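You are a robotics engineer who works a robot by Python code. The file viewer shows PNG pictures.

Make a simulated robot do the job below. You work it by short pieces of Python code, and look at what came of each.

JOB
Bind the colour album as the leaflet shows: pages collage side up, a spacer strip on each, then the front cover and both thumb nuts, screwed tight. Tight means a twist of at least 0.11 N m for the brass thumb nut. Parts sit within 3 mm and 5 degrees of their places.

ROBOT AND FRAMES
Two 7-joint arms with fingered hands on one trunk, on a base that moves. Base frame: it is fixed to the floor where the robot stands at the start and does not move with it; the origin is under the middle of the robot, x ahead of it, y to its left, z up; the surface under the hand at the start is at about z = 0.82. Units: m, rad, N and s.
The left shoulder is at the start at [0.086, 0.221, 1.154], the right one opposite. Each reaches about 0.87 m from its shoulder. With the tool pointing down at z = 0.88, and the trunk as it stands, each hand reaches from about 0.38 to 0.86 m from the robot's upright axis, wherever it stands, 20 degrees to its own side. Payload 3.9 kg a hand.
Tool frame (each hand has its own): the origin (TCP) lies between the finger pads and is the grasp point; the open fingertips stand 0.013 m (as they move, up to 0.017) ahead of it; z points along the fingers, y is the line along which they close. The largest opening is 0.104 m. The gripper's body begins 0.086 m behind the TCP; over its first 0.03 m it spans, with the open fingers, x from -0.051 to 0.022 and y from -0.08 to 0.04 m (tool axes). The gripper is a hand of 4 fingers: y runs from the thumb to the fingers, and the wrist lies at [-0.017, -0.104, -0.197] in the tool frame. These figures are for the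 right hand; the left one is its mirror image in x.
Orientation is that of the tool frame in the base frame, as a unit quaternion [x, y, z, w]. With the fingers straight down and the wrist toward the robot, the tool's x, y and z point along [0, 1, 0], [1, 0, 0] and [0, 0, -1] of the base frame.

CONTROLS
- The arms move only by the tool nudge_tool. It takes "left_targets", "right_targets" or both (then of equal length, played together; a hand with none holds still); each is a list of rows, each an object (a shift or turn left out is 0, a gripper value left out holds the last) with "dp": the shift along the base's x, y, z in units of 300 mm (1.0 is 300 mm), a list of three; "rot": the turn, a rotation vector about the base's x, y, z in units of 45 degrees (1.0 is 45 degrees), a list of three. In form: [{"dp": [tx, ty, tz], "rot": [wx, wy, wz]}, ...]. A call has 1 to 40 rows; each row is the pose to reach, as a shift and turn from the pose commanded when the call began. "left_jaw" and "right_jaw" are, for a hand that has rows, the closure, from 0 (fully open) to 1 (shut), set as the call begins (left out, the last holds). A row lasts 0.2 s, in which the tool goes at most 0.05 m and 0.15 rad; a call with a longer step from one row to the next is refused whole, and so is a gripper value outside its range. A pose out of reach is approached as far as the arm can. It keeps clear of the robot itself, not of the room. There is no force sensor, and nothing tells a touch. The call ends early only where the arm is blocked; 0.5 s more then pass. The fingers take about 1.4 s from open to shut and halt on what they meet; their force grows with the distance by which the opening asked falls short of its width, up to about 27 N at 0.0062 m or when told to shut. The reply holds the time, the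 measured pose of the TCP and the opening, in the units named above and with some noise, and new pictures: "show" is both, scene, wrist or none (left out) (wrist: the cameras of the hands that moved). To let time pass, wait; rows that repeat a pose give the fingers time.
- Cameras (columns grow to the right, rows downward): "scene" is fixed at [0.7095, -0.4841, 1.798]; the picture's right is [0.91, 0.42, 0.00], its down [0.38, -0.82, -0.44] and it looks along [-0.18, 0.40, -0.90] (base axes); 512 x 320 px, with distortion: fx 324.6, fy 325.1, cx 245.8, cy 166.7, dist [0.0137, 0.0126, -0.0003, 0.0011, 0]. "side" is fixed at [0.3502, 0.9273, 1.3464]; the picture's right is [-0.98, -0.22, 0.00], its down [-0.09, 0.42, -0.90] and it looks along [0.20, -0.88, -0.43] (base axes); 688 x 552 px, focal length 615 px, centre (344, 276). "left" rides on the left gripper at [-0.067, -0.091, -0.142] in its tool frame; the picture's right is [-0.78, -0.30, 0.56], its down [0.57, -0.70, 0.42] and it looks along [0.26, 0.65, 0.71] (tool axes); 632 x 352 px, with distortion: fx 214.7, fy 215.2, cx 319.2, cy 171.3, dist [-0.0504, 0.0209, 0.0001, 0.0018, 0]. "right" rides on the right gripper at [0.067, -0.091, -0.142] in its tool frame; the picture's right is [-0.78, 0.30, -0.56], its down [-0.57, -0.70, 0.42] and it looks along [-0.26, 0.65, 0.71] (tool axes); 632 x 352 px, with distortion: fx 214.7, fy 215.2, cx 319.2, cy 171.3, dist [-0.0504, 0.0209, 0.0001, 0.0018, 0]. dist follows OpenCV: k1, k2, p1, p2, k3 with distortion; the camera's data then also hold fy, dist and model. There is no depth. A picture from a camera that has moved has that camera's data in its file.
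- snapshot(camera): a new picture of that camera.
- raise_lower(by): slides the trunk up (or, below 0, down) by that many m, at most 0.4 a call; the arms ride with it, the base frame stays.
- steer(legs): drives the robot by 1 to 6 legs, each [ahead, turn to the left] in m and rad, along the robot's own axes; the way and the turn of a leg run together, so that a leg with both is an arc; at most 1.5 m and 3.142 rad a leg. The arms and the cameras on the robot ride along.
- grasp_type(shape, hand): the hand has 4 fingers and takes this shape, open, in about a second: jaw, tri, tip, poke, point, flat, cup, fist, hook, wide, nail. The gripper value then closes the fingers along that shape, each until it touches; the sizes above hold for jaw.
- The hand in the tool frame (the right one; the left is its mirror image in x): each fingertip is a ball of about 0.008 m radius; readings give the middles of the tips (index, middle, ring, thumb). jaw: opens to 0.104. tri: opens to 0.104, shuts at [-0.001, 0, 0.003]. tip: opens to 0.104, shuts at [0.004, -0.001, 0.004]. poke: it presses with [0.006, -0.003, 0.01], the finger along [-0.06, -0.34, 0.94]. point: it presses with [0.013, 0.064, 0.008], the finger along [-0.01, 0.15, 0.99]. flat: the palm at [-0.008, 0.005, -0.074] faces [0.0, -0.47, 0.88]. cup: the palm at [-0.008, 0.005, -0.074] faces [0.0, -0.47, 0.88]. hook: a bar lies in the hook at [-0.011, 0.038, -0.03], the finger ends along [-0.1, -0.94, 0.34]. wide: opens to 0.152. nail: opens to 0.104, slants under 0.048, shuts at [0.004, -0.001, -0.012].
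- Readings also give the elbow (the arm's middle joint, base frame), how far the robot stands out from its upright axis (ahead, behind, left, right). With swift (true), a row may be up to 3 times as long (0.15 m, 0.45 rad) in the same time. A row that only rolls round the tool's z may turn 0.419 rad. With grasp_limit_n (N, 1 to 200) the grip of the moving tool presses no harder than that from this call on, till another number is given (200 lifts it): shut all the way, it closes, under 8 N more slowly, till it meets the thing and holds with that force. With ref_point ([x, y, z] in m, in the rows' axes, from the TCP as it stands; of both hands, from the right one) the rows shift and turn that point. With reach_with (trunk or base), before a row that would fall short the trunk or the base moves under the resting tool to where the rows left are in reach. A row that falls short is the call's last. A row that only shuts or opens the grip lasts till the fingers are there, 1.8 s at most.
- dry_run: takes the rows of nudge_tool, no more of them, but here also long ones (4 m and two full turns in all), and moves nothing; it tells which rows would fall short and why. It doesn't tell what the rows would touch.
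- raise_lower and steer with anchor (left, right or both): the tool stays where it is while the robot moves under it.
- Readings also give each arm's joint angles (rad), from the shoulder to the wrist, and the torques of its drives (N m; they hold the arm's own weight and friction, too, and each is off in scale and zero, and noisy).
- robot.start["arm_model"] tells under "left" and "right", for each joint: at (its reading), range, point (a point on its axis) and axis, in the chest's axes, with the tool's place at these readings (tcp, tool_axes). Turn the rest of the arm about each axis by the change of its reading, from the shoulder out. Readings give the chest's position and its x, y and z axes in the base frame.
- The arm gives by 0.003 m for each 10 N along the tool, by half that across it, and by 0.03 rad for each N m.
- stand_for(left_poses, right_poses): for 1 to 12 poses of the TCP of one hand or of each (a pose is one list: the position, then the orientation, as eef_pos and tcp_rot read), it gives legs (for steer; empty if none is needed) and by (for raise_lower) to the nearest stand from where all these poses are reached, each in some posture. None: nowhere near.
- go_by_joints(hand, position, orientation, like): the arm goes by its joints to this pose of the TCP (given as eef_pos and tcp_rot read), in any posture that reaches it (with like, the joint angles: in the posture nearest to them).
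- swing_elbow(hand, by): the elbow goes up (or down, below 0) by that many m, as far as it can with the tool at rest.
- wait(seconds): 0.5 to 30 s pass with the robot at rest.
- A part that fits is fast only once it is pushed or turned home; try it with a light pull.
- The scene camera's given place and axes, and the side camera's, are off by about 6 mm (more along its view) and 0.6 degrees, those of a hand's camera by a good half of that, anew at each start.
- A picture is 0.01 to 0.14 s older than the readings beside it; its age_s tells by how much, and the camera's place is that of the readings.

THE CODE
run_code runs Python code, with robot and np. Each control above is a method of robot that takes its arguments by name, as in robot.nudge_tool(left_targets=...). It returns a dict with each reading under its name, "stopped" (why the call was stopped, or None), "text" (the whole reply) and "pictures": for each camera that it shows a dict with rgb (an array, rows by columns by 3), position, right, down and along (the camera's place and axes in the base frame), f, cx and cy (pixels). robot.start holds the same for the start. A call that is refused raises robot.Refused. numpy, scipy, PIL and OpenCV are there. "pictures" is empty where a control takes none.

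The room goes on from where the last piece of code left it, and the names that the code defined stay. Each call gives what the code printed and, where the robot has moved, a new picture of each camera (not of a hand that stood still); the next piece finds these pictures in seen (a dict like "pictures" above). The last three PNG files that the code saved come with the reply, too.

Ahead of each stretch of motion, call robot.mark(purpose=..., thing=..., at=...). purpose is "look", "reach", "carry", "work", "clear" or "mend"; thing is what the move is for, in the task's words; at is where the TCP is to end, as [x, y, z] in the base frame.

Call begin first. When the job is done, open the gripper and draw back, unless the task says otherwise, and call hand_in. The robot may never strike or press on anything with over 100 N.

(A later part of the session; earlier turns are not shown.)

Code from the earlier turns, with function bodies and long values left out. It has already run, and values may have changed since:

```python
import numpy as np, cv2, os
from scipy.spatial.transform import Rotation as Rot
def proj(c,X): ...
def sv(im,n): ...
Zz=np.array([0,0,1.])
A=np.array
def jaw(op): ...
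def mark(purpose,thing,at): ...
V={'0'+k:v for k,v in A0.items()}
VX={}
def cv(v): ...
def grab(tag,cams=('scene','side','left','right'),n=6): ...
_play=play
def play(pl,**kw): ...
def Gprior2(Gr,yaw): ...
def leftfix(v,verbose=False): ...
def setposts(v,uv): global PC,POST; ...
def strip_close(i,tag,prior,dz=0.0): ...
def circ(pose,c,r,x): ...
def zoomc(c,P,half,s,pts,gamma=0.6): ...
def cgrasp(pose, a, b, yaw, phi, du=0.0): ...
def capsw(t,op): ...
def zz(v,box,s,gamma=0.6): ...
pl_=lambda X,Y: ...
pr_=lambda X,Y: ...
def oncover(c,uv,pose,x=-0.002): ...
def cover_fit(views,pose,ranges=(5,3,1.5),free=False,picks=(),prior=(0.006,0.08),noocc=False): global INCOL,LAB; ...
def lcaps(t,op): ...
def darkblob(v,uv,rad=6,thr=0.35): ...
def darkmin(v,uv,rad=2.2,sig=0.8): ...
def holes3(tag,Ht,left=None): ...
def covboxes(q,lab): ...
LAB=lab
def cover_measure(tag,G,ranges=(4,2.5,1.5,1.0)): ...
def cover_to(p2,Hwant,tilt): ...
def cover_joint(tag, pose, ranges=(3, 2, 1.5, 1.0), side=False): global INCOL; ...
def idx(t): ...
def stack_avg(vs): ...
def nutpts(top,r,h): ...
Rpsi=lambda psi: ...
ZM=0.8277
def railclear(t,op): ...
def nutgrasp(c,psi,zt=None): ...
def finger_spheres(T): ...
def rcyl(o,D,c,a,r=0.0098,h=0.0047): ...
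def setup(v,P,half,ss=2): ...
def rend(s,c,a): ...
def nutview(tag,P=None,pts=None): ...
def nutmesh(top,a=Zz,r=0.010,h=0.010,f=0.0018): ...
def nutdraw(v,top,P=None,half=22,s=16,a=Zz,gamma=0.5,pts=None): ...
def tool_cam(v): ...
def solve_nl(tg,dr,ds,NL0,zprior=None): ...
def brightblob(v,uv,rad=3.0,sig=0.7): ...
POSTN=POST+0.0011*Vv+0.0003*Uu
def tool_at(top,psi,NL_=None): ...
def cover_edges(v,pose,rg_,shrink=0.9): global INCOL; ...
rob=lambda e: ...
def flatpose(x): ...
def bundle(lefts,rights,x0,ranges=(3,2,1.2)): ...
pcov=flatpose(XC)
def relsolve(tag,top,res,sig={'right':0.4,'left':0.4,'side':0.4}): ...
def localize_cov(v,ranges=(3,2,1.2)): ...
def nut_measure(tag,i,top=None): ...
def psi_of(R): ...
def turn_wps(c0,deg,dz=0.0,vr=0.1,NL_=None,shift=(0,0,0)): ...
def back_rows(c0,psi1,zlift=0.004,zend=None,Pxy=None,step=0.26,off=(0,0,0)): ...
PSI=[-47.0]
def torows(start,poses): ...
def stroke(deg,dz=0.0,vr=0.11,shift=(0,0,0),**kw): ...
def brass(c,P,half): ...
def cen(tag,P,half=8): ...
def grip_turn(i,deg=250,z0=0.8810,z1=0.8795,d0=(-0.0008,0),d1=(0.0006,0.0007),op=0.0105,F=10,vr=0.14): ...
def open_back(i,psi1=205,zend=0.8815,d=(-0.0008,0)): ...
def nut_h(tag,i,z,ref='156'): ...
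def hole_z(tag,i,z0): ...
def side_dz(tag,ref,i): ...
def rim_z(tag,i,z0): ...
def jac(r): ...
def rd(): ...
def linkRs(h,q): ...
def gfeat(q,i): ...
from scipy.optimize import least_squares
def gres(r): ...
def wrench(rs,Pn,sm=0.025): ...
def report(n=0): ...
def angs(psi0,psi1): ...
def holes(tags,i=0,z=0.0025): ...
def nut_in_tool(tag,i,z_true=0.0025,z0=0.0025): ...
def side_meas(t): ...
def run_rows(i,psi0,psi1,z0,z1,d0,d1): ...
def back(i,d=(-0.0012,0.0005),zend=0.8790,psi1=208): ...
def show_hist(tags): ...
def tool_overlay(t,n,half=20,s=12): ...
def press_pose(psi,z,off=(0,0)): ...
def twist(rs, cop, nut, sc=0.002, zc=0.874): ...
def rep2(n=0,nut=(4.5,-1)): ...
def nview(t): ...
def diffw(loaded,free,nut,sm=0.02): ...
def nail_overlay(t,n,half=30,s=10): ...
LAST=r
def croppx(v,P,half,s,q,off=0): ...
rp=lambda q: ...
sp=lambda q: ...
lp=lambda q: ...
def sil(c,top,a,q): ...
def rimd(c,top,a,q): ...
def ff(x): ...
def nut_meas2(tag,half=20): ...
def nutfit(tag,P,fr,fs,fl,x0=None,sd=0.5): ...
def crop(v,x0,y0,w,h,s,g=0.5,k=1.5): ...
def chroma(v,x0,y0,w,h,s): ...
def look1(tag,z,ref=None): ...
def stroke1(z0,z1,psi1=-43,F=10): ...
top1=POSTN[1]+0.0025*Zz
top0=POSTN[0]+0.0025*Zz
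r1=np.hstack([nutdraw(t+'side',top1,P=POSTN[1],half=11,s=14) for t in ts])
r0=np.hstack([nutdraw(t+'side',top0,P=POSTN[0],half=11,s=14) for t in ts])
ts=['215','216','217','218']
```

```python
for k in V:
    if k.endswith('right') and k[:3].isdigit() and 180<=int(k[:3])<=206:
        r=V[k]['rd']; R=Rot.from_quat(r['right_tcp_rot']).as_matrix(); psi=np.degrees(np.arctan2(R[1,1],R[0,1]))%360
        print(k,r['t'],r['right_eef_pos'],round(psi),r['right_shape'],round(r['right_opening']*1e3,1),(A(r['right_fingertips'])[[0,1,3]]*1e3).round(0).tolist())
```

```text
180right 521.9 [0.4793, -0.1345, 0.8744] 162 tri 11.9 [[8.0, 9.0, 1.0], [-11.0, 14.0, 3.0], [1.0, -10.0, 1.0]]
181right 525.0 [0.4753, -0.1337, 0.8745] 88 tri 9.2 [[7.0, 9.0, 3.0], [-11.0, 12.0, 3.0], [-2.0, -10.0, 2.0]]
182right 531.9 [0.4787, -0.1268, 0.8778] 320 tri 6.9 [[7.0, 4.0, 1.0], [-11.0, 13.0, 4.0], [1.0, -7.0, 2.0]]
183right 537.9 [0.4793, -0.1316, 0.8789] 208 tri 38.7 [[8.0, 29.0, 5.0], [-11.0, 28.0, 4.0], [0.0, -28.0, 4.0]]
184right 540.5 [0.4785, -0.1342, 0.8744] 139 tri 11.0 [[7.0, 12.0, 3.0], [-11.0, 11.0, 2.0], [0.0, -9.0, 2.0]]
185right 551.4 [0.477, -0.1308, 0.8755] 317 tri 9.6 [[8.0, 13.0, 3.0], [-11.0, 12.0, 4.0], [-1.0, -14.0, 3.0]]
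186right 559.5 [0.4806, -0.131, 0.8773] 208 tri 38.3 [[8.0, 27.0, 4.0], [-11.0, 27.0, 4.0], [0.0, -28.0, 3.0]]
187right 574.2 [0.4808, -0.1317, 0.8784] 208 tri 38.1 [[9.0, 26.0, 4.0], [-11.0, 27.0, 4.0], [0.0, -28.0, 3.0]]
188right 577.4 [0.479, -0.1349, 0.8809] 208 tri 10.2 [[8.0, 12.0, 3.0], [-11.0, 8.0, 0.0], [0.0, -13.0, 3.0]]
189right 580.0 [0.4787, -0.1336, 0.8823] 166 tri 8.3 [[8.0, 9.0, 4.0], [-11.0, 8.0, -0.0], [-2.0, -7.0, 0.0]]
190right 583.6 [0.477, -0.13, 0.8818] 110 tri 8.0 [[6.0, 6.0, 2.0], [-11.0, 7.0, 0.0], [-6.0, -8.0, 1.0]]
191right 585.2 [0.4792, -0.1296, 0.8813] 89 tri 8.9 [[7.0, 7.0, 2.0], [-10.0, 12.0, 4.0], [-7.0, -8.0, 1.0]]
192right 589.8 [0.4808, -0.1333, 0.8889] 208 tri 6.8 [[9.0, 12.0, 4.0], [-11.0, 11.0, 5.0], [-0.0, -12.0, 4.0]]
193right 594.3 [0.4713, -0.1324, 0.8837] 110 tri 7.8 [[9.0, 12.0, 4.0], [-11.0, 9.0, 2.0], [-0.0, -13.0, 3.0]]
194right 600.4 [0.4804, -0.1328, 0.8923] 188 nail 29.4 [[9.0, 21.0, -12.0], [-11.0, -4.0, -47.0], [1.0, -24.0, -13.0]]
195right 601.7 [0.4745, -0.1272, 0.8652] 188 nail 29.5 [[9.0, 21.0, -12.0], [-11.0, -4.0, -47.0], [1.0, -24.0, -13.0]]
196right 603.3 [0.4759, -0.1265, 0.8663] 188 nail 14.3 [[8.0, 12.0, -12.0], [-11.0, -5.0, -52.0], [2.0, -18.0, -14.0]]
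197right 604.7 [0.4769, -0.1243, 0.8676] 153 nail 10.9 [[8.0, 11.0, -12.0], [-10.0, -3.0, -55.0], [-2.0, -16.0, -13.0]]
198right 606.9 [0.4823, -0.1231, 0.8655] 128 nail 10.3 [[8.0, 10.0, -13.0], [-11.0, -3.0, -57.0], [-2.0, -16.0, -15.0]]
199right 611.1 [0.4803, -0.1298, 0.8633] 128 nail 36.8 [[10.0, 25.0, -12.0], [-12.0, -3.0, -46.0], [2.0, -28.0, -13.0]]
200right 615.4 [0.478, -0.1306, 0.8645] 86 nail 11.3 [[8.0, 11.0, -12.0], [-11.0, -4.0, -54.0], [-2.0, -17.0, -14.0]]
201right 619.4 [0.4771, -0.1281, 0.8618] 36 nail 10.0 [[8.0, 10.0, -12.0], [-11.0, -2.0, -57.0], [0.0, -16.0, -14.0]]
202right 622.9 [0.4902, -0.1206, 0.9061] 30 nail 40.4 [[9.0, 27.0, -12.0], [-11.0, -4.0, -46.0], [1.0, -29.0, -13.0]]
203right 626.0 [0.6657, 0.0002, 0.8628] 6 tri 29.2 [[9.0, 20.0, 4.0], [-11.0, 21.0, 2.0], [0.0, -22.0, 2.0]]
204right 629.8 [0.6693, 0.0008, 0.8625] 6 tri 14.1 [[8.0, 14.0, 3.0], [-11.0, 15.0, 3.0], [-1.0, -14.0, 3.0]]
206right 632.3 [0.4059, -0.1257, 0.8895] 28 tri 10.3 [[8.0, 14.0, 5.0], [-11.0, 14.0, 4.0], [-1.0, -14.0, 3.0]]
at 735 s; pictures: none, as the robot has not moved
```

```python
def nut_base(tag,i,z):
    c=V[tag+'right']; r=c['rd']; p=A(r['right_eef_pos']); R=Rot.from_quat(r['right_tcp_rot']).as_matrix()
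    nt,rz=nut_in_tool(tag,i,z,z)
    return nt,rz,((p+R@(nt*1e-3))*1e3).round(1),(V[tag+'right']['tool'][0]*1e3).round(1),(tool_cam(tag+'right')[0]*1e3).round(1)
for t in ['183','186','187','192']:
    try: print(t,*nut_base(t,0,0.0025))
    except Exception as e: print(t,e)
for t in ['214','216']: localize_cov(t+'right')
for t,z in [('213',0.0047),('214',0.0042),('215',0.0036),('216',0.0031),('217',0.0027),('218',0.0026)]:
    print(t,*nut_base(t,1,z))
for t in ['215','216','217','218']:
    print(t,'far nut',*nut_base(t,0,0.0025))
ims=[]
for t,i in [('187',0),('218',1)]:
    im=V[t+'right']['rgb']; ims.append(cv2.resize(((im[160:280,270:390]/255.)**0.55*255).astype(np.uint8),None,fx=7,fy=7,interpolation=cv2.INTER_CUBIC))
sv(np.hstack(ims),'a.png')
```

```text
183 [0.3 2.2 4.4] (3.9, 0.68, 1.55, 21) [ 477.5 -132.9  874.5] [ 479.3 -131.6  878.9] [ 479.8 -130.5  878.4]
186 [0.1 3.6 3.5] (2.58, 0.77, 1.63, 18) [ 477.5 -132.8  873.8] [ 480.6 -131.   877.3] [ 482.2 -130.1  877.5]
187 [-0.2  1.1  5.1] (1.89, 0.67, 1.49, 20) [ 479.7 -132.1  873.3] [ 480.8 -131.7  878.4] [ 480.6 -131.6  879.1]
192 [-3.4  0.4 15.3] (1.84, -0.19, 1.23, 13) [ 478.8 -130.5  873.6] [ 480.8 -133.3  888.9] [ 481.6 -134.8  889.3]
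213 [-0.6  2.1  1.9] (5.14, 0.24, 1.99, 9) [ 407.5 -124.6  876.4] [ 409.6 -124.1  878.3] [ 411.1 -124.7  878.1]
214 [-1.7  1.7  3.2] (4.77, 0.22, 1.93, 15) [ 408.7 -124.8  875.9] [ 411.  -125.5  879.1] [ 411.3 -125.8  878.9]
215 [-2.4  2.4  1.4] (4.36, 0.07, 2.09, 15) [ 406.9 -124.7  875.7] [ 410.1 -125.7  877.1] [ 412.1 -126.1  876.5]
216 [-1.2  3.2  4. ] (3.61, 0.26, 2.05, 12) [ 407.7 -125.6  873.6] [ 411.1 -125.1  877.6] [ 412.4 -124.7  878.6]
217 [0.1 2.4 3. ] (3.59, 0.16, 2.01, 14) [ 407.5 -126.2  873.5] [ 409.6 -125.   876.5] [ 410.8 -123.9  877.2]
218 [0.7 3.2 3.9] (3.85, -0.02, 2.11, 16) [ 406.9 -127.4  873.2] [ 409.4 -125.3  877.1] [ 410.9 -123.   878. ]
215 far nut [ 37.  -56.8   2.2] (1.1, 0.07, 1.37, 29) [ 477.6 -131.7  874.8] [ 410.1 -125.7  877.1] [ 412.1 -126.1  876.5]
216 far nut [ 37.5 -55.7   4.3] (2.27, 0.01, 0.99, 28) [ 477.9 -132.2  873.2] [ 411.1 -125.1  877.6] [ 412.4 -124.7  878.6]
217 far nut [ 39.3 -56.6   2.9] (2.25, 0.01, 1.19, 34) [ 478.  -133.1  873.5] [ 409.6 -125.   876.5] [ 410.8 -123.9  877.2]
218 far nut [ 39.7 -56.    3.7] (2.92, 0.2, 1.03, 39) [ 477.5 -134.2  873.3] [ 409.4 -125.3  877.1] [ 410.9 -123.   878. ]
at 735 s; pictures: a.png
```

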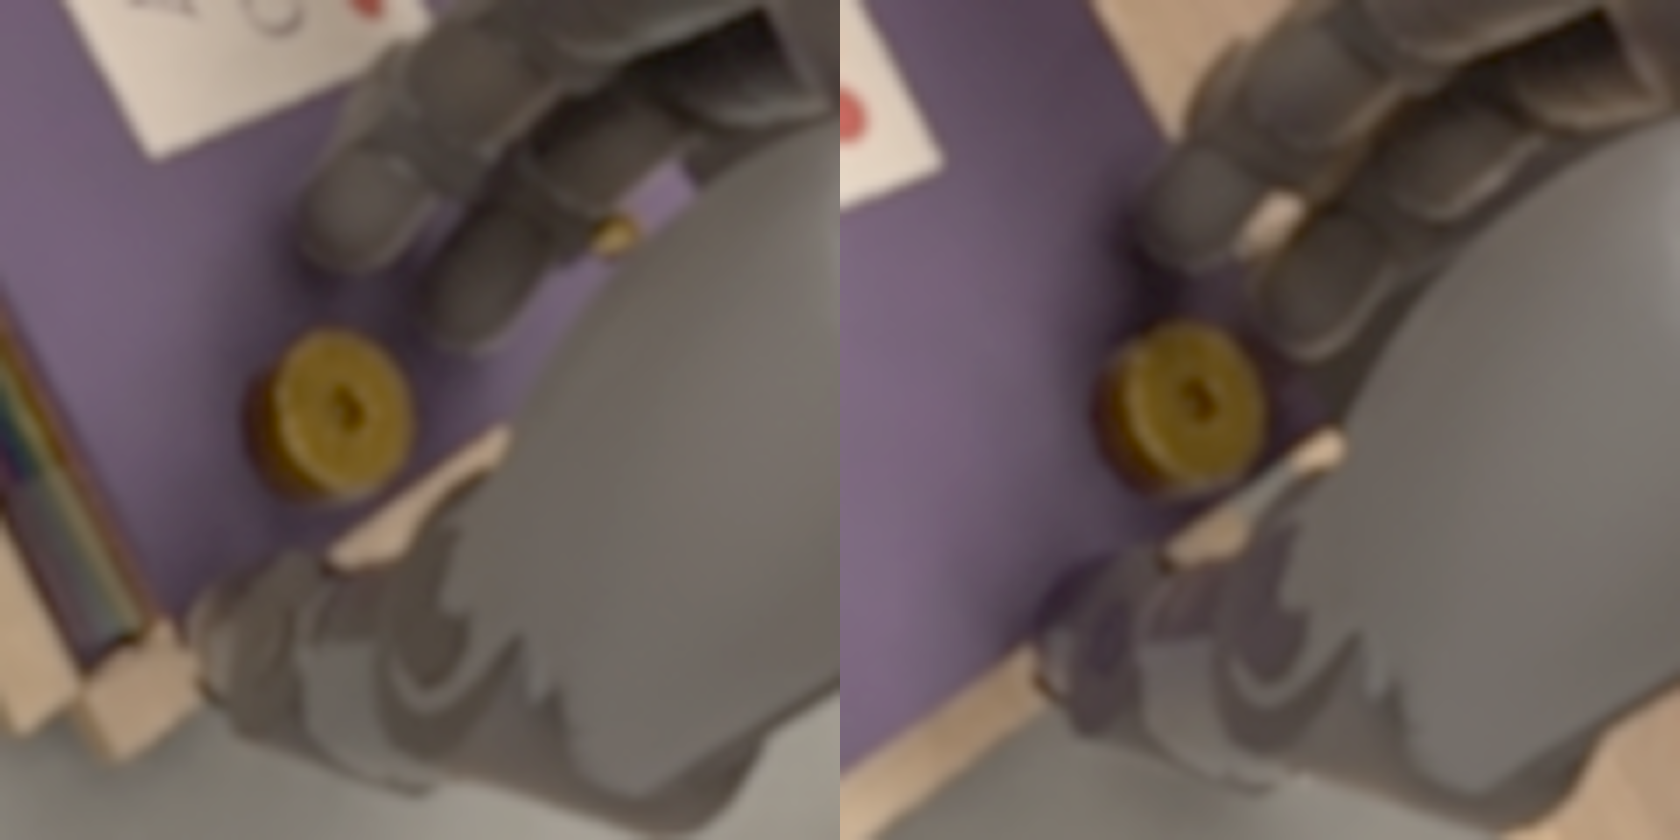

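```python
R=Rpsi(208); c=(A([0.4091,-0.1276,0.8885]),R)
mark('reach','brass thumb nut',c[0])
play({'right':[c]},quiet=True)
play({'right':[c]},rjaw=jaw(0.007),grasp_limit_n=16)
grab('219',('right','side'),16); print(localize_cov('219right')); VX['219side']=VX.get('137side',np.zeros(6))
print(*nut_base('219',1,0.0026)); print(*nut_base('219',0,0.0025)); report(0)
ims=[]
for t,i in [('192',0),('219',1)]:
    im=V[t+'right']['rgb']; ims.append(cv2.resize(((im[150:270,270:390]/255.)**0.55*255).astype(np.uint8),None,fx=7,fy=7,interpolation=cv2.INTER_CUBIC))
sv(np.hstack(ims),'a.png')
```

```text
right t=737.3 p [ 0.4095 -0.1294  0.8864] err mm [ 0.4 -1.8 -2.1] mrad [ 1.  2. -5.] open 0.0082 q [ 1.27  0.8  -1.55  1.86  1.83 -1.68 -2.33] chz 1.2578 
(338, 0.14, [-0.4, 0.3, -1.1, 1.1, 2.3, 0.0])
[-3.3 -1.9 13. ] (1.23, -1.17, -0.04, 10) [ 409.6 -125.6  873.4] [ 409.5 -129.4  886.4] [ 410.2 -129.2  887.1]
[ 34.3 -59.7  12.8] (2.9, 0.11, 1.13, 37) [ 478.3 -132.   873.5] [ 409.5 -129.4  886.4] [ 410.2 -129.2  887.1]
737.3 z 0.8864 op 8.2 [[8.1, 9.8, 3.4], [-11.0, 9.8, 3.4], [0.2, -10.0, 1.7]] F [ 0.1 -0.1  0.7] Mz -0.051
at 737 s; pictures: scene, right, side, a.png
```

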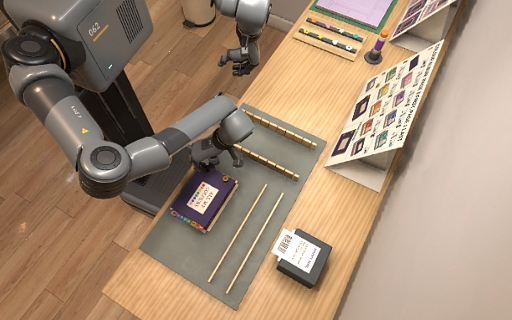

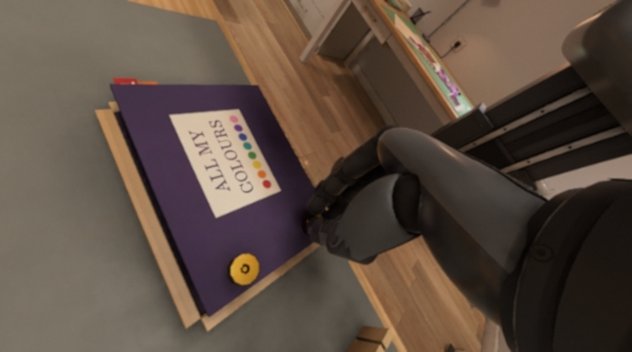

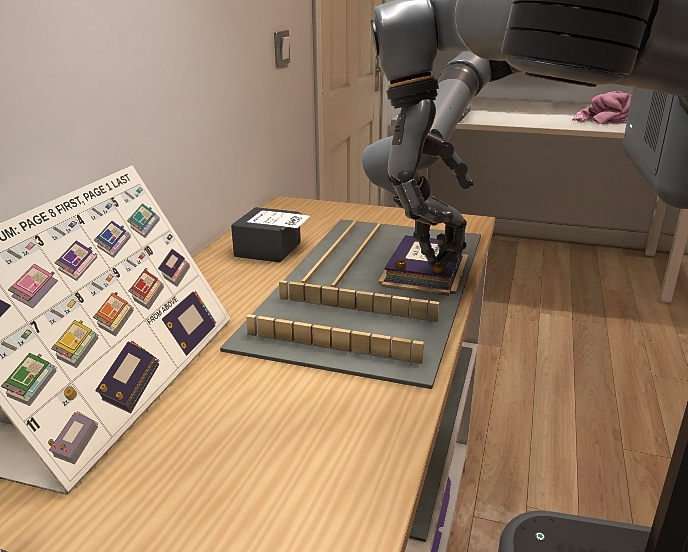

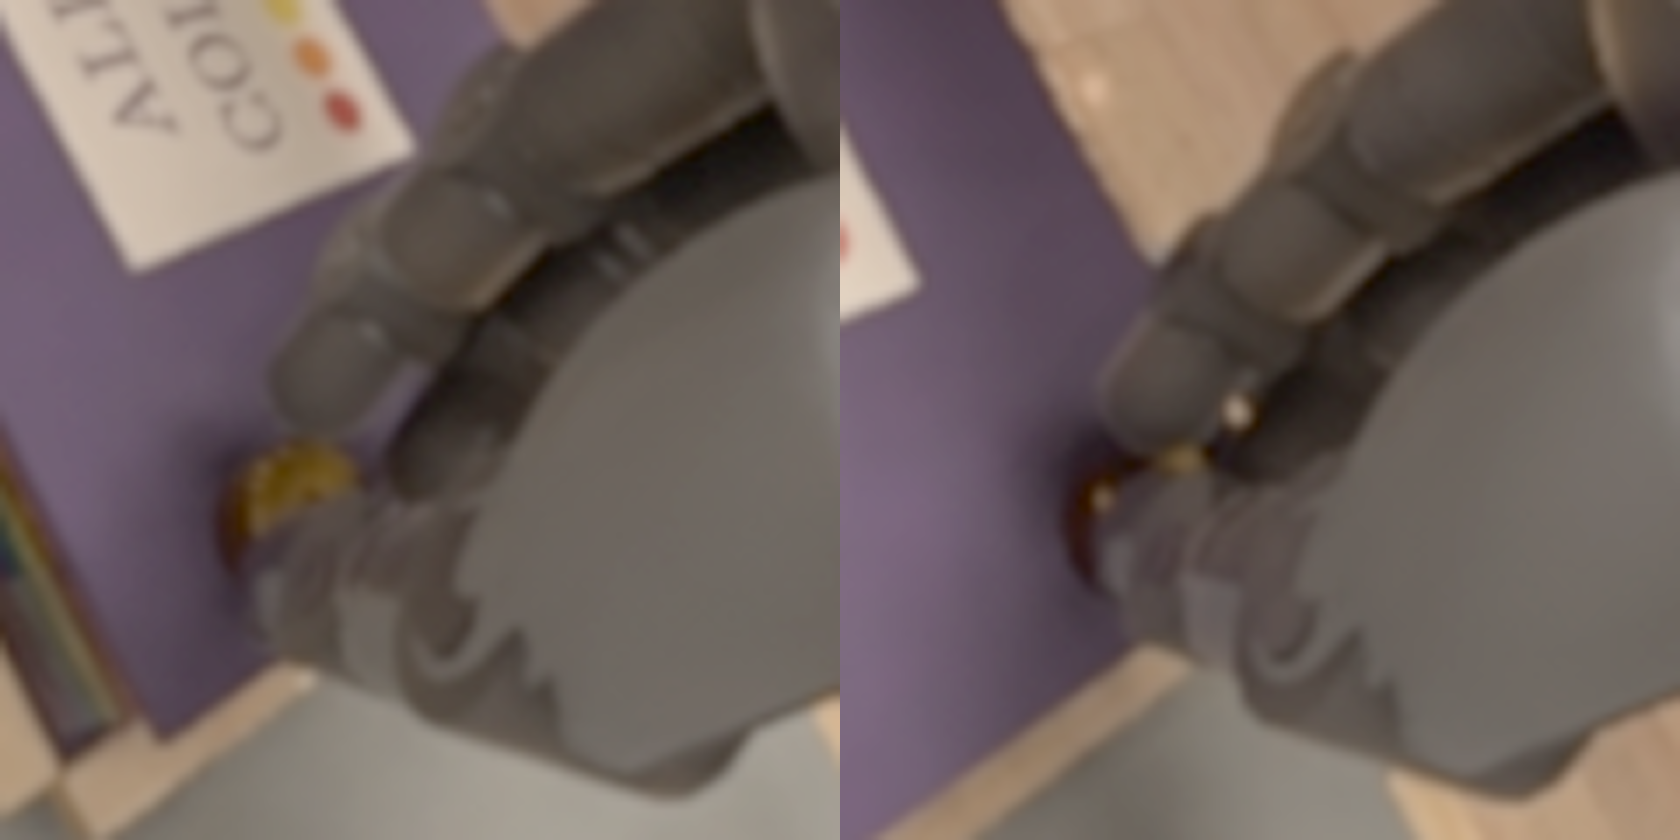

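```python
c=(A([0.4100,-0.1256,0.8895]),Rpsi(208))
mark('reach','brass thumb nut',c[0])
play({'right':[c]})
grab('220',('right','side'),16); print(localize_cov('220right')); VX['220side']=VX.get('137side',np.zeros(6))
print(*nut_base('220',1,0.0026)); f=nut_base('220',0,0.0025); print(*f); print('near from far',f[0][:2]+[-39.1,59.1]); report(0)
ims=[]
for t,i in [('192',0),('220',1)]:
    im=V[t+'right']['rgb']; ims.append(cv2.resize(((im[150:270,270:390]/255.)**0.55*255).astype(np.uint8),None,fx=7,fy=7,interpolation=cv2.INTER_CUBIC))
sv(np.hstack(ims),'a.png')
```

```text
right t=737.8 p [ 0.4098 -0.1251  0.8862] err mm [-0.2  0.5 -3.3] mrad [ 1.  2. -7.] open 0.0067 q [ 1.27  0.79 -1.55  1.86  1.83 -1.68 -2.33] chz 1.2578 
(336, 0.14, [-0.8, 1.0, -0.8, 1.4, 2.1, -0.0])
[ 0.7  0.3 12.1] (0.65, -0.06, -0.04, 9) [ 409.8 -125.8  874.1] [ 409.8 -125.1  886.2] [ 410.8 -124.7  886.2]
[ 37.9 -57.1  11.9] (2.86, 0.31, 1.1, 35) [ 477.9 -132.2  874.2] [ 409.8 -125.1  886.2] [ 410.8 -124.7  886.2]
near from far [-1.2  2. ]
737.8 z 0.8862 op 6.7 [[7.8, 11.0, 3.8], [-11.4, 10.4, 4.0], [-0.4, -12.0, 3.4]] F [-0.1 -0.1  0.9] Mz 0.001
at 738 s; pictures: scene, side, a.png
```

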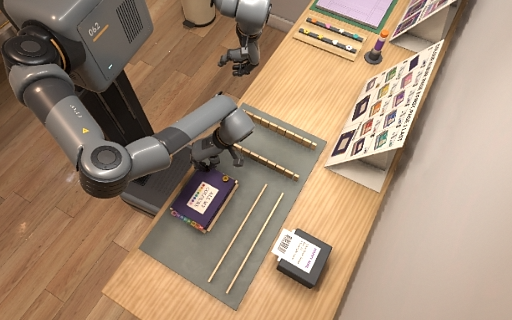

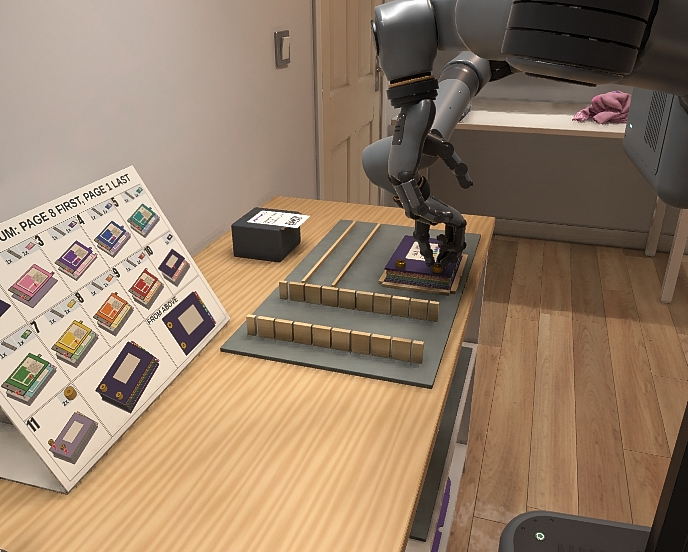

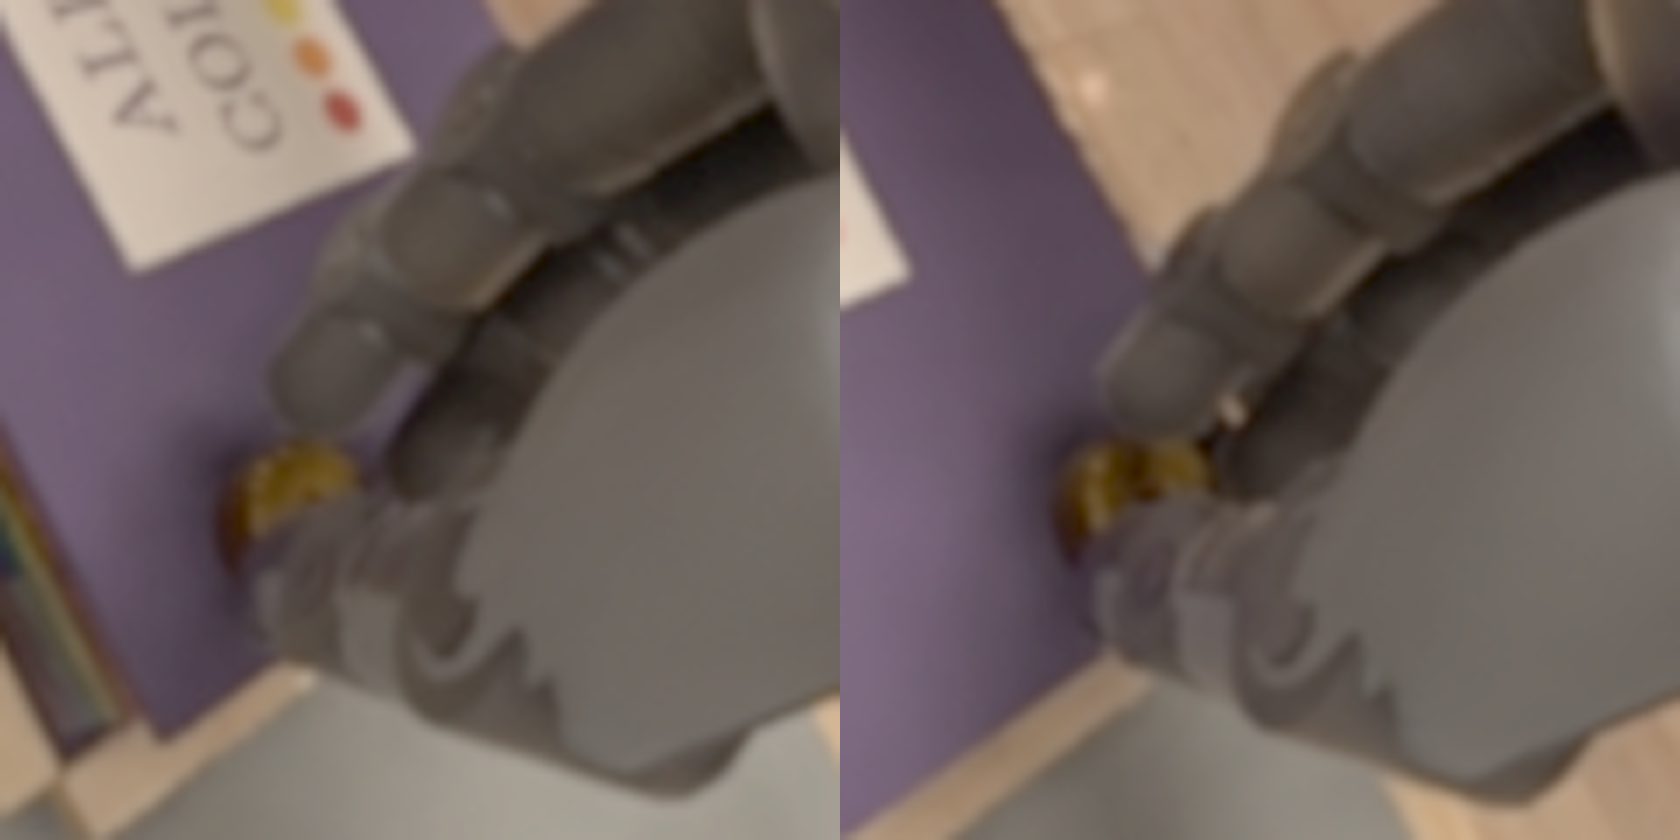

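```python
KP=A([208,166,110,89,40])[::-1]; KX=A([0.4103,0.4082,0.4065,0.4062,0.4062])[::-1]; KY=A([-0.1255,-0.1256,-0.1253,-0.1260,-0.1270])[::-1]
def pp(psi,z=0.8690,d=(0,0)): return (A([np.interp(psi,KP,KX)+d[0],np.interp(psi,KP,KY)+d[1],z]),Rpsi(psi))
rows=[pp(208,z) for z in (0.882,0.876,0.872,0.869)]+[pp(p) for p in np.arange(201,165,-7)]
mark('work','brass thumb nut',rows[-1][0])
_play({'right':rows}); PSI[0]=166
grab('221',('right','side'),8); report(0); print(LAST['right_joint angles'])
print(localize_cov('221right')); VX['221side']=VX.get('137side',np.zeros(6))
sv(np.vstack([nutview('189'),nutview('221')]),'a.png')
```

```text
right t=740.2 p [ 0.4076 -0.125   0.881 ] err mm [-0.6  0.6 12. ] mrad [ 2. -3.  3.] open 0.0105 q [ 1.15  0.94 -1.44  1.83  1.98 -1.42 -1.89] chz 1.26 
740.2 z 0.881 op 10.5 [[8.9, 12.0, 4.2], [-10.6, 8.4, -1.2], [-4.2, -13.1, 2.5]] F [  0.4   2.1 -28.4] Mz -0.174
[1.154, 0.935, -1.442, 1.833, 1.979, -1.421, -1.89]
(329, 0.12, [0.3, 2.8, -2.6, 8.1, 2.6, -8.8])
at 740 s; pictures: scene, right, side, a.png
```

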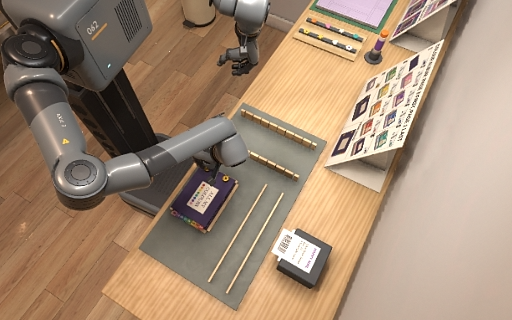

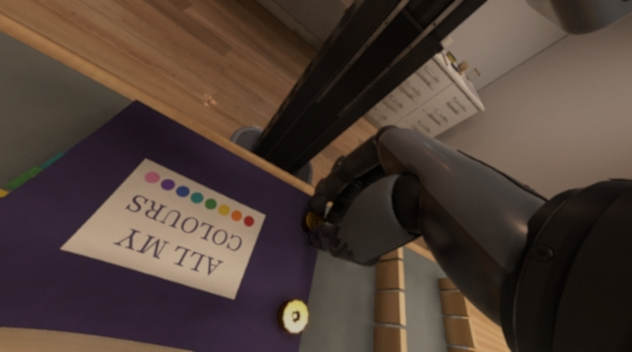

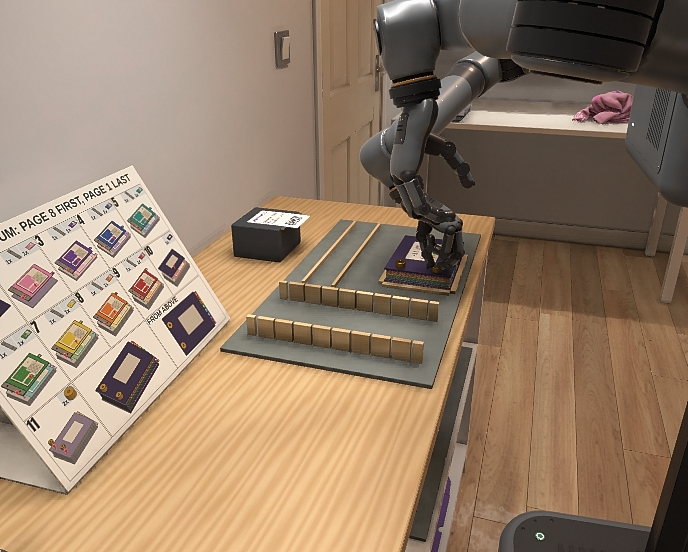

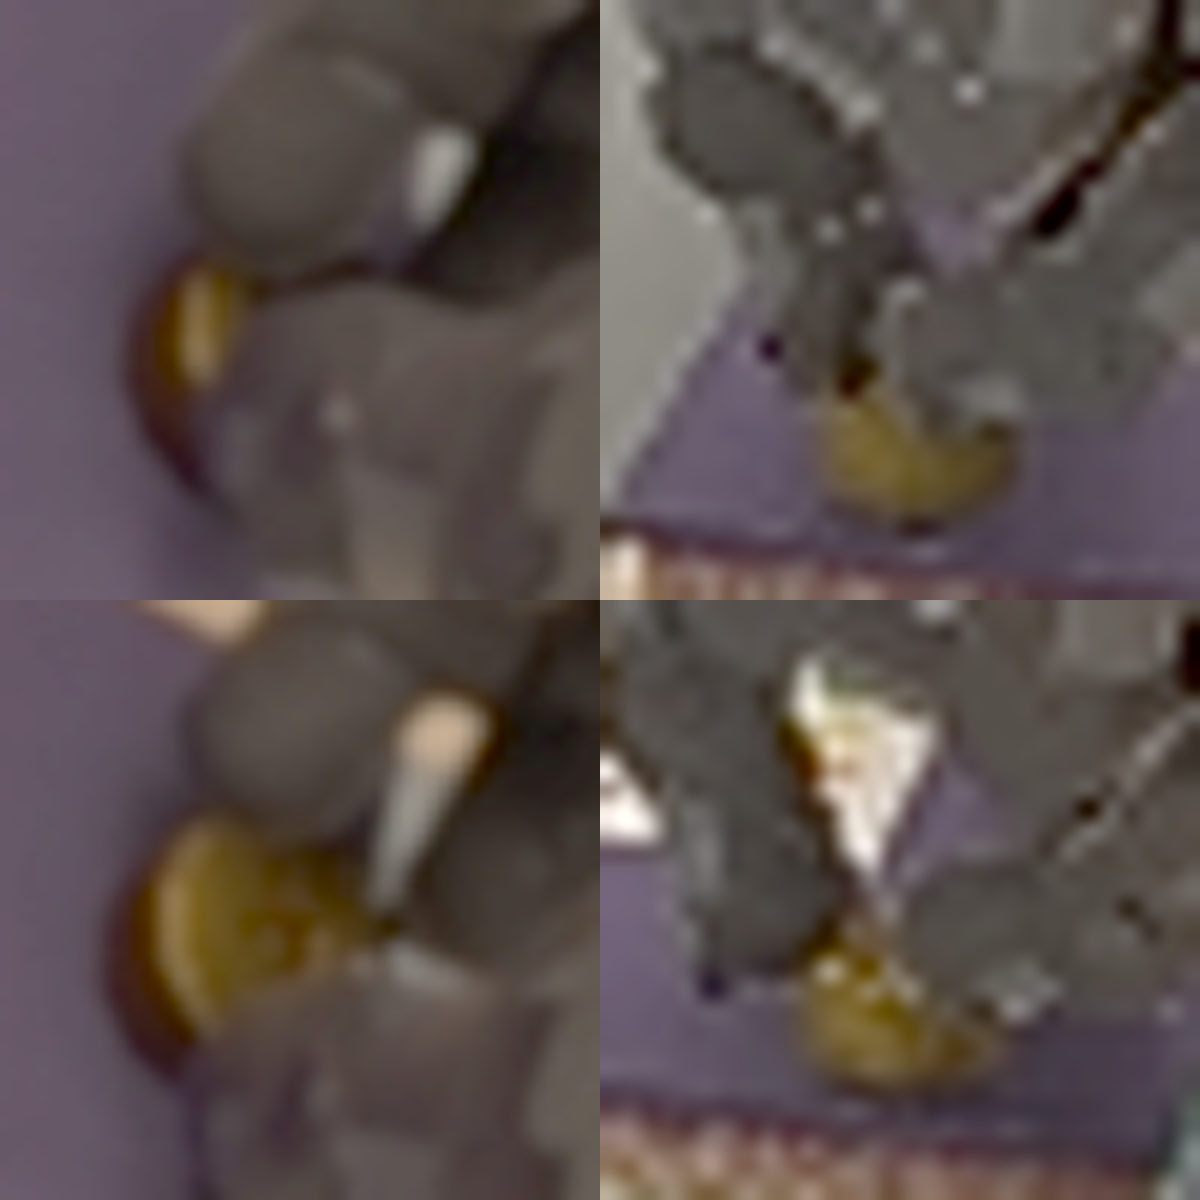

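```python
rows=[pp(p) for p in np.arange(159,109,-7)]
mark('work','brass thumb nut',rows[-1][0])
_play({'right':rows}); PSI[0]=110
grab('222',('right','side'),8); report(0); print(LAST['right_joint angles'])
print(localize_cov('222right')); VX['222side']=VX.get('137side',np.zeros(6))
sv(np.vstack([nutview('190'),nutview('222')]),'a.png')
```

```text
right t=742.2 p [ 0.3999 -0.1254  0.8738] err mm [-6.6 -0.1  4.8] mrad [-3.  8. -3.] open 0.0084 q [ 1.04  1.23 -1.46  2.09  1.91 -0.8  -1.15] chz 1.26 
742.2 z 0.8738 op 8.4 [[8.2, 8.2, 2.4], [-11.1, 12.2, 2.8], [5.0, -4.4, 1.8]] F [ 15.1   2.2 -16.7] Mz 0.184
[1.04, 1.232, -1.459, 2.089, 1.908, -0.805, -1.147]
(25, 0.11, [-0.6, 0.3, -0.2, -1.0, -0.6, 0.8])
at 744 s; pictures: scene, right, side, a.png
```

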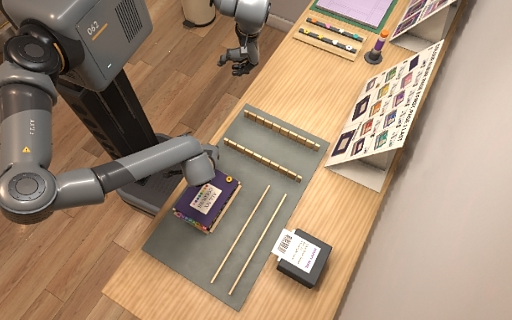

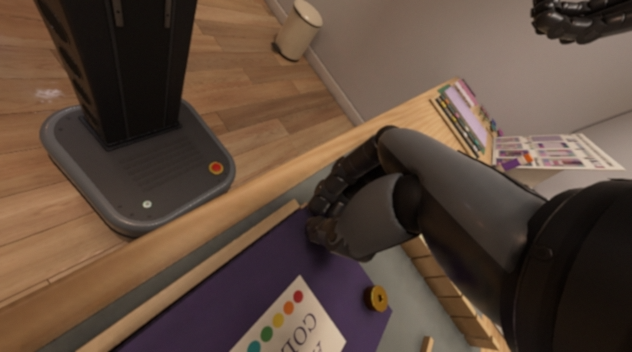

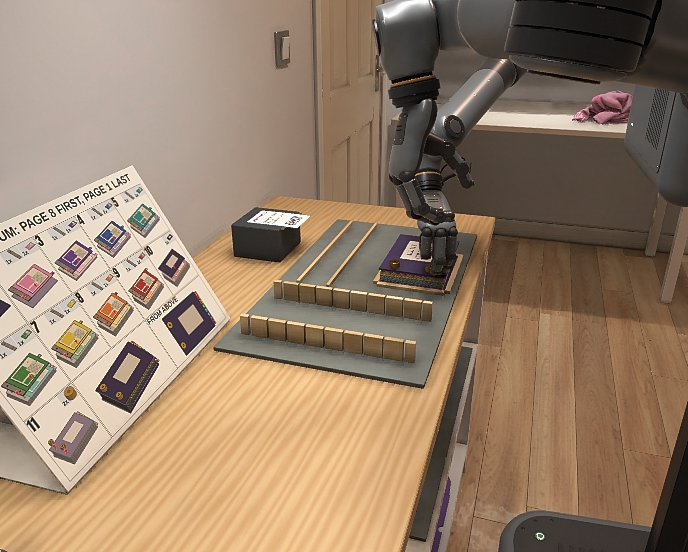

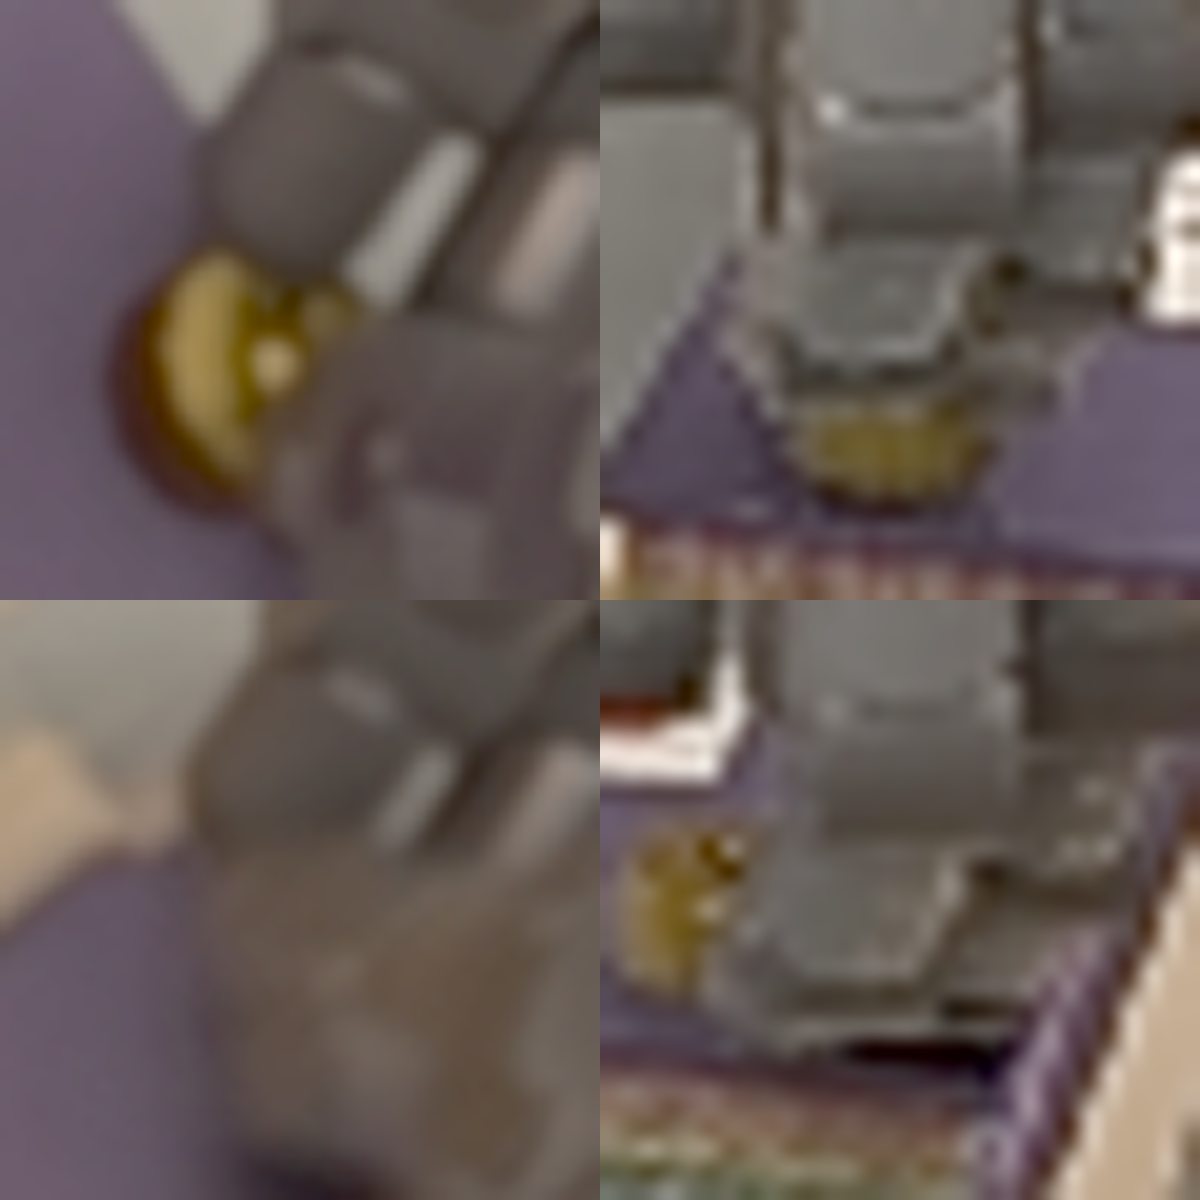

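```python
R=Rpsi(110)
rows=[(A([0.3995,-0.1254,0.8755]),R),(A([0.3985,-0.1254,0.884]),R),(A([0.3995,-0.1254,0.893]),R)]
mark('mend','brass thumb nut',rows[-1][0])
_play({'right':rows})
grab('223',('right','side','scene'),16); report(0)
a=V['218side']['rgb'][200:400,200:500]; b=V['223side']['rgb'][200:400,200:500]
sv(np.vstack([cv2.resize(x,None,fx=4,fy=4,interpolation=cv2.INTER_CUBIC) for x in (a,b)]),'a.png')
```

```text
right t=745.6 p [ 0.3988 -0.1257  0.892 ] err mm [-0.7 -0.3 -1. ] mrad [-2. -0. -1.] open 0.0062 q [ 1.05  1.28 -1.43  2.14  1.92 -0.82 -1.13] chz 1.26 
745.6 z 0.892 op 6.2 [[9.0, 10.5, 4.2], [-11.3, 11.0, 4.1], [-0.9, -11.9, 3.1]] F [-0.  -0.5  1.4] Mz 0.072
at 746 s; pictures: scene, right, side, a.png
```

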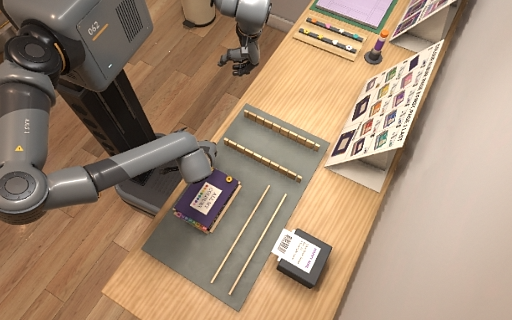

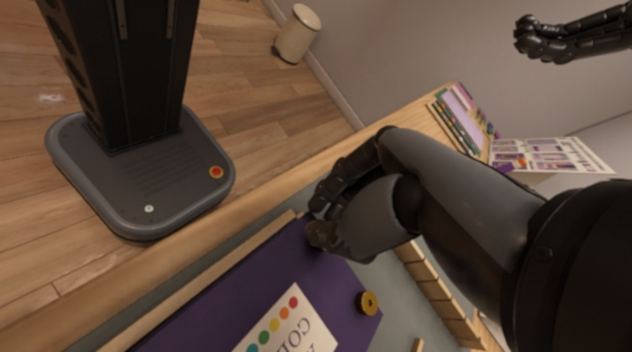

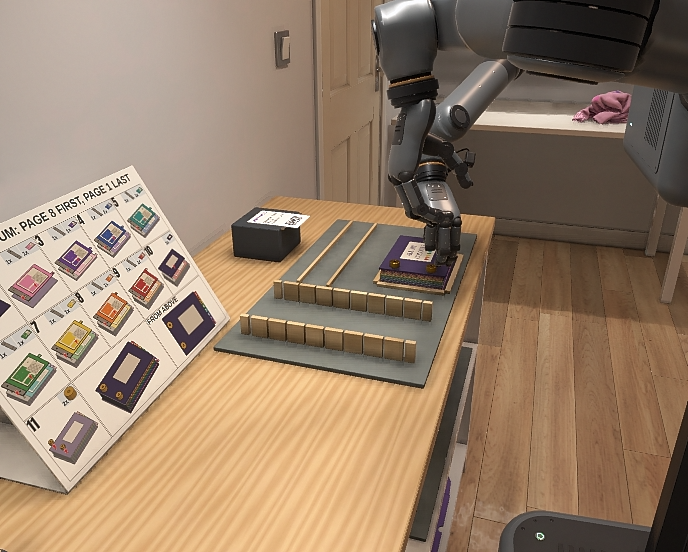

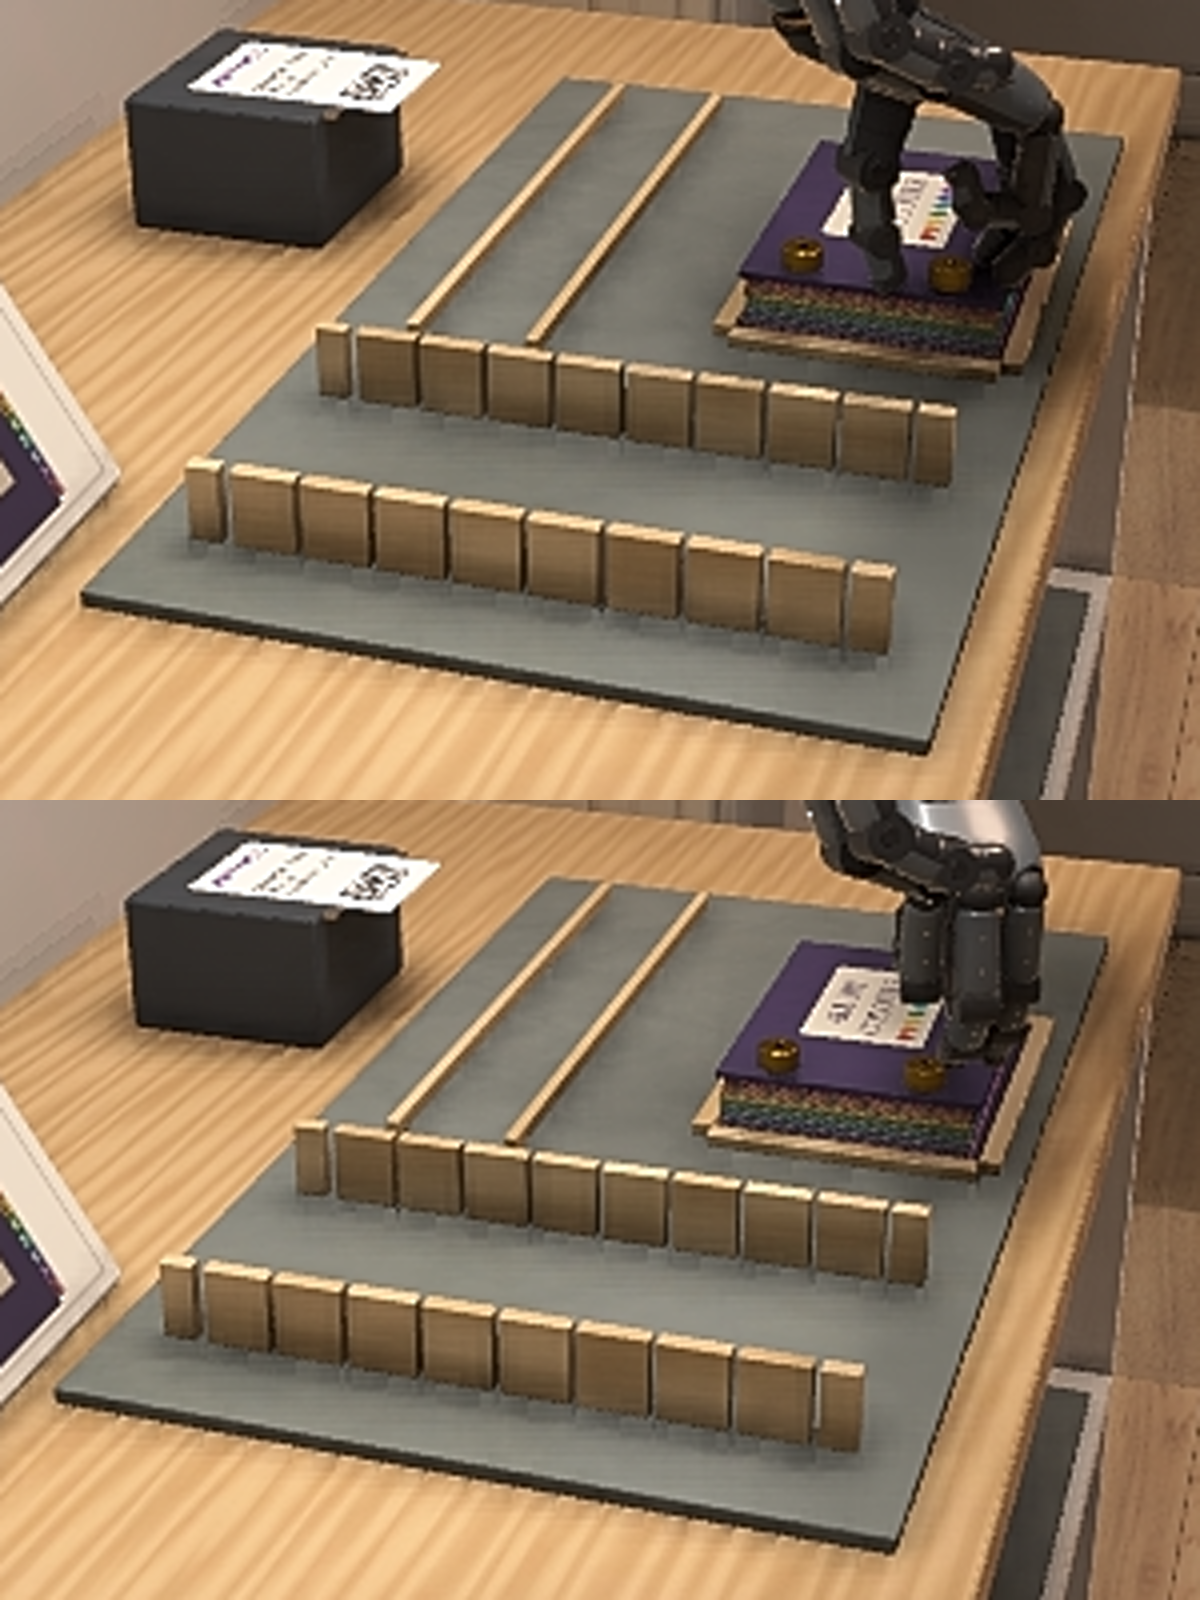

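```python
print(pcov, LAB)
for t in ['218','223']: VX[t+'side']=VX.get('137side',np.zeros(6))
def backproj(c,uv,z):
    f=lambda p:proj(c,A([p[0],p[1],z]))[0]-uv
    return least_squares(f,[0.5,0.0]).x
# patch tracking in the side picture
def track(a,b,uv,h=7,s=14,up=8):
    g=lambda im:cv2.resize(im.astype(np.float32),None,fx=up,fy=up,interpolation=cv2.INTER_CUBIC)
    u,v=int(uv[0]),int(uv[1]); T=g(a[v-h:v+h+1,u-h:u+h+1]); S=g(b[v-h-s:v+h+s+1,u-h-s:u+h+s+1])
    m=cv2.matchTemplate(S,T,cv2.TM_CCOEFF_NORMED); j,i=np.unravel_index(m.argmax(),m.shape); return A([i/up-s,j/up-s]),m.max()
ca,cb=cv('218side'),cv('223side')
for nm,uv,z in [('mat FL',(222,349),ZM),('mat NL',(431,386),ZM),('mat FR',(342,221),ZM),('mat NR',(479,236),ZM),('rack',(250,317),0.859),('rack2',(420,343),0.859),('jig',(382,281),0.835),('nut0',(400,263),0.870),('nut1',(437,268),0.870),('cov corner',(406,237),0.863)]:
    d,q=track(ca['rgb'],cb['rgb'],uv,h=6 if 'nut' not in nm else 5); p0=backproj(ca,A(uv,float),z); p1=backproj(cb,A(uv)+d,z); print(nm,p0.round(3),d,round(q,2),((p1-p0)*1e3).round(1))
```

```text
(array([ 0.4372, -0.2022,  0.8612]), array([[ 0.    ,  0.0961,  0.9954],
       [ 0.    ,  0.9954, -0.0961],
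       [-1.    ,  0.    ,  0.    ]])) [-0.002  -0.0121  0.0053  0.0454  0.0305]
mat FL [0.718 0.166] [-6.625 -0.875] 0.92 [11.2 -0.2]
mat NL [0.388 0.196] [-8.125 -0.375] 0.97 [11.4  1.5]
mat FR [ 0.661 -0.445] [-3.375 -0.125] 0.94 [8.2 0.9]
mat NR [ 0.333 -0.414] [-3.875  0.125] 0.93 [8.6 2.6]
rack [0.689 0.111] [-6.25 -0.75] 0.95 [10.8 -0.2]
rack2 [0.412 0.133] [-7.75  -0.375] 0.94 [11.5  1.4]
jig [ 0.509 -0.117] [-5.25 -0.25] 0.89 [10.  1.]
nut0 [ 0.478 -0.13 ] [-6.25  0.  ] 0.92 [11.6  2.5]
nut1 [ 0.408 -0.121] [-7.125  0.25 ] 0.6 [12.8  3.9]
cov corner [ 0.485 -0.283] [-5.125  0.125] 0.86 [10.5  3. ]
at 746 s; pictures: none, as the robot has not moved
```

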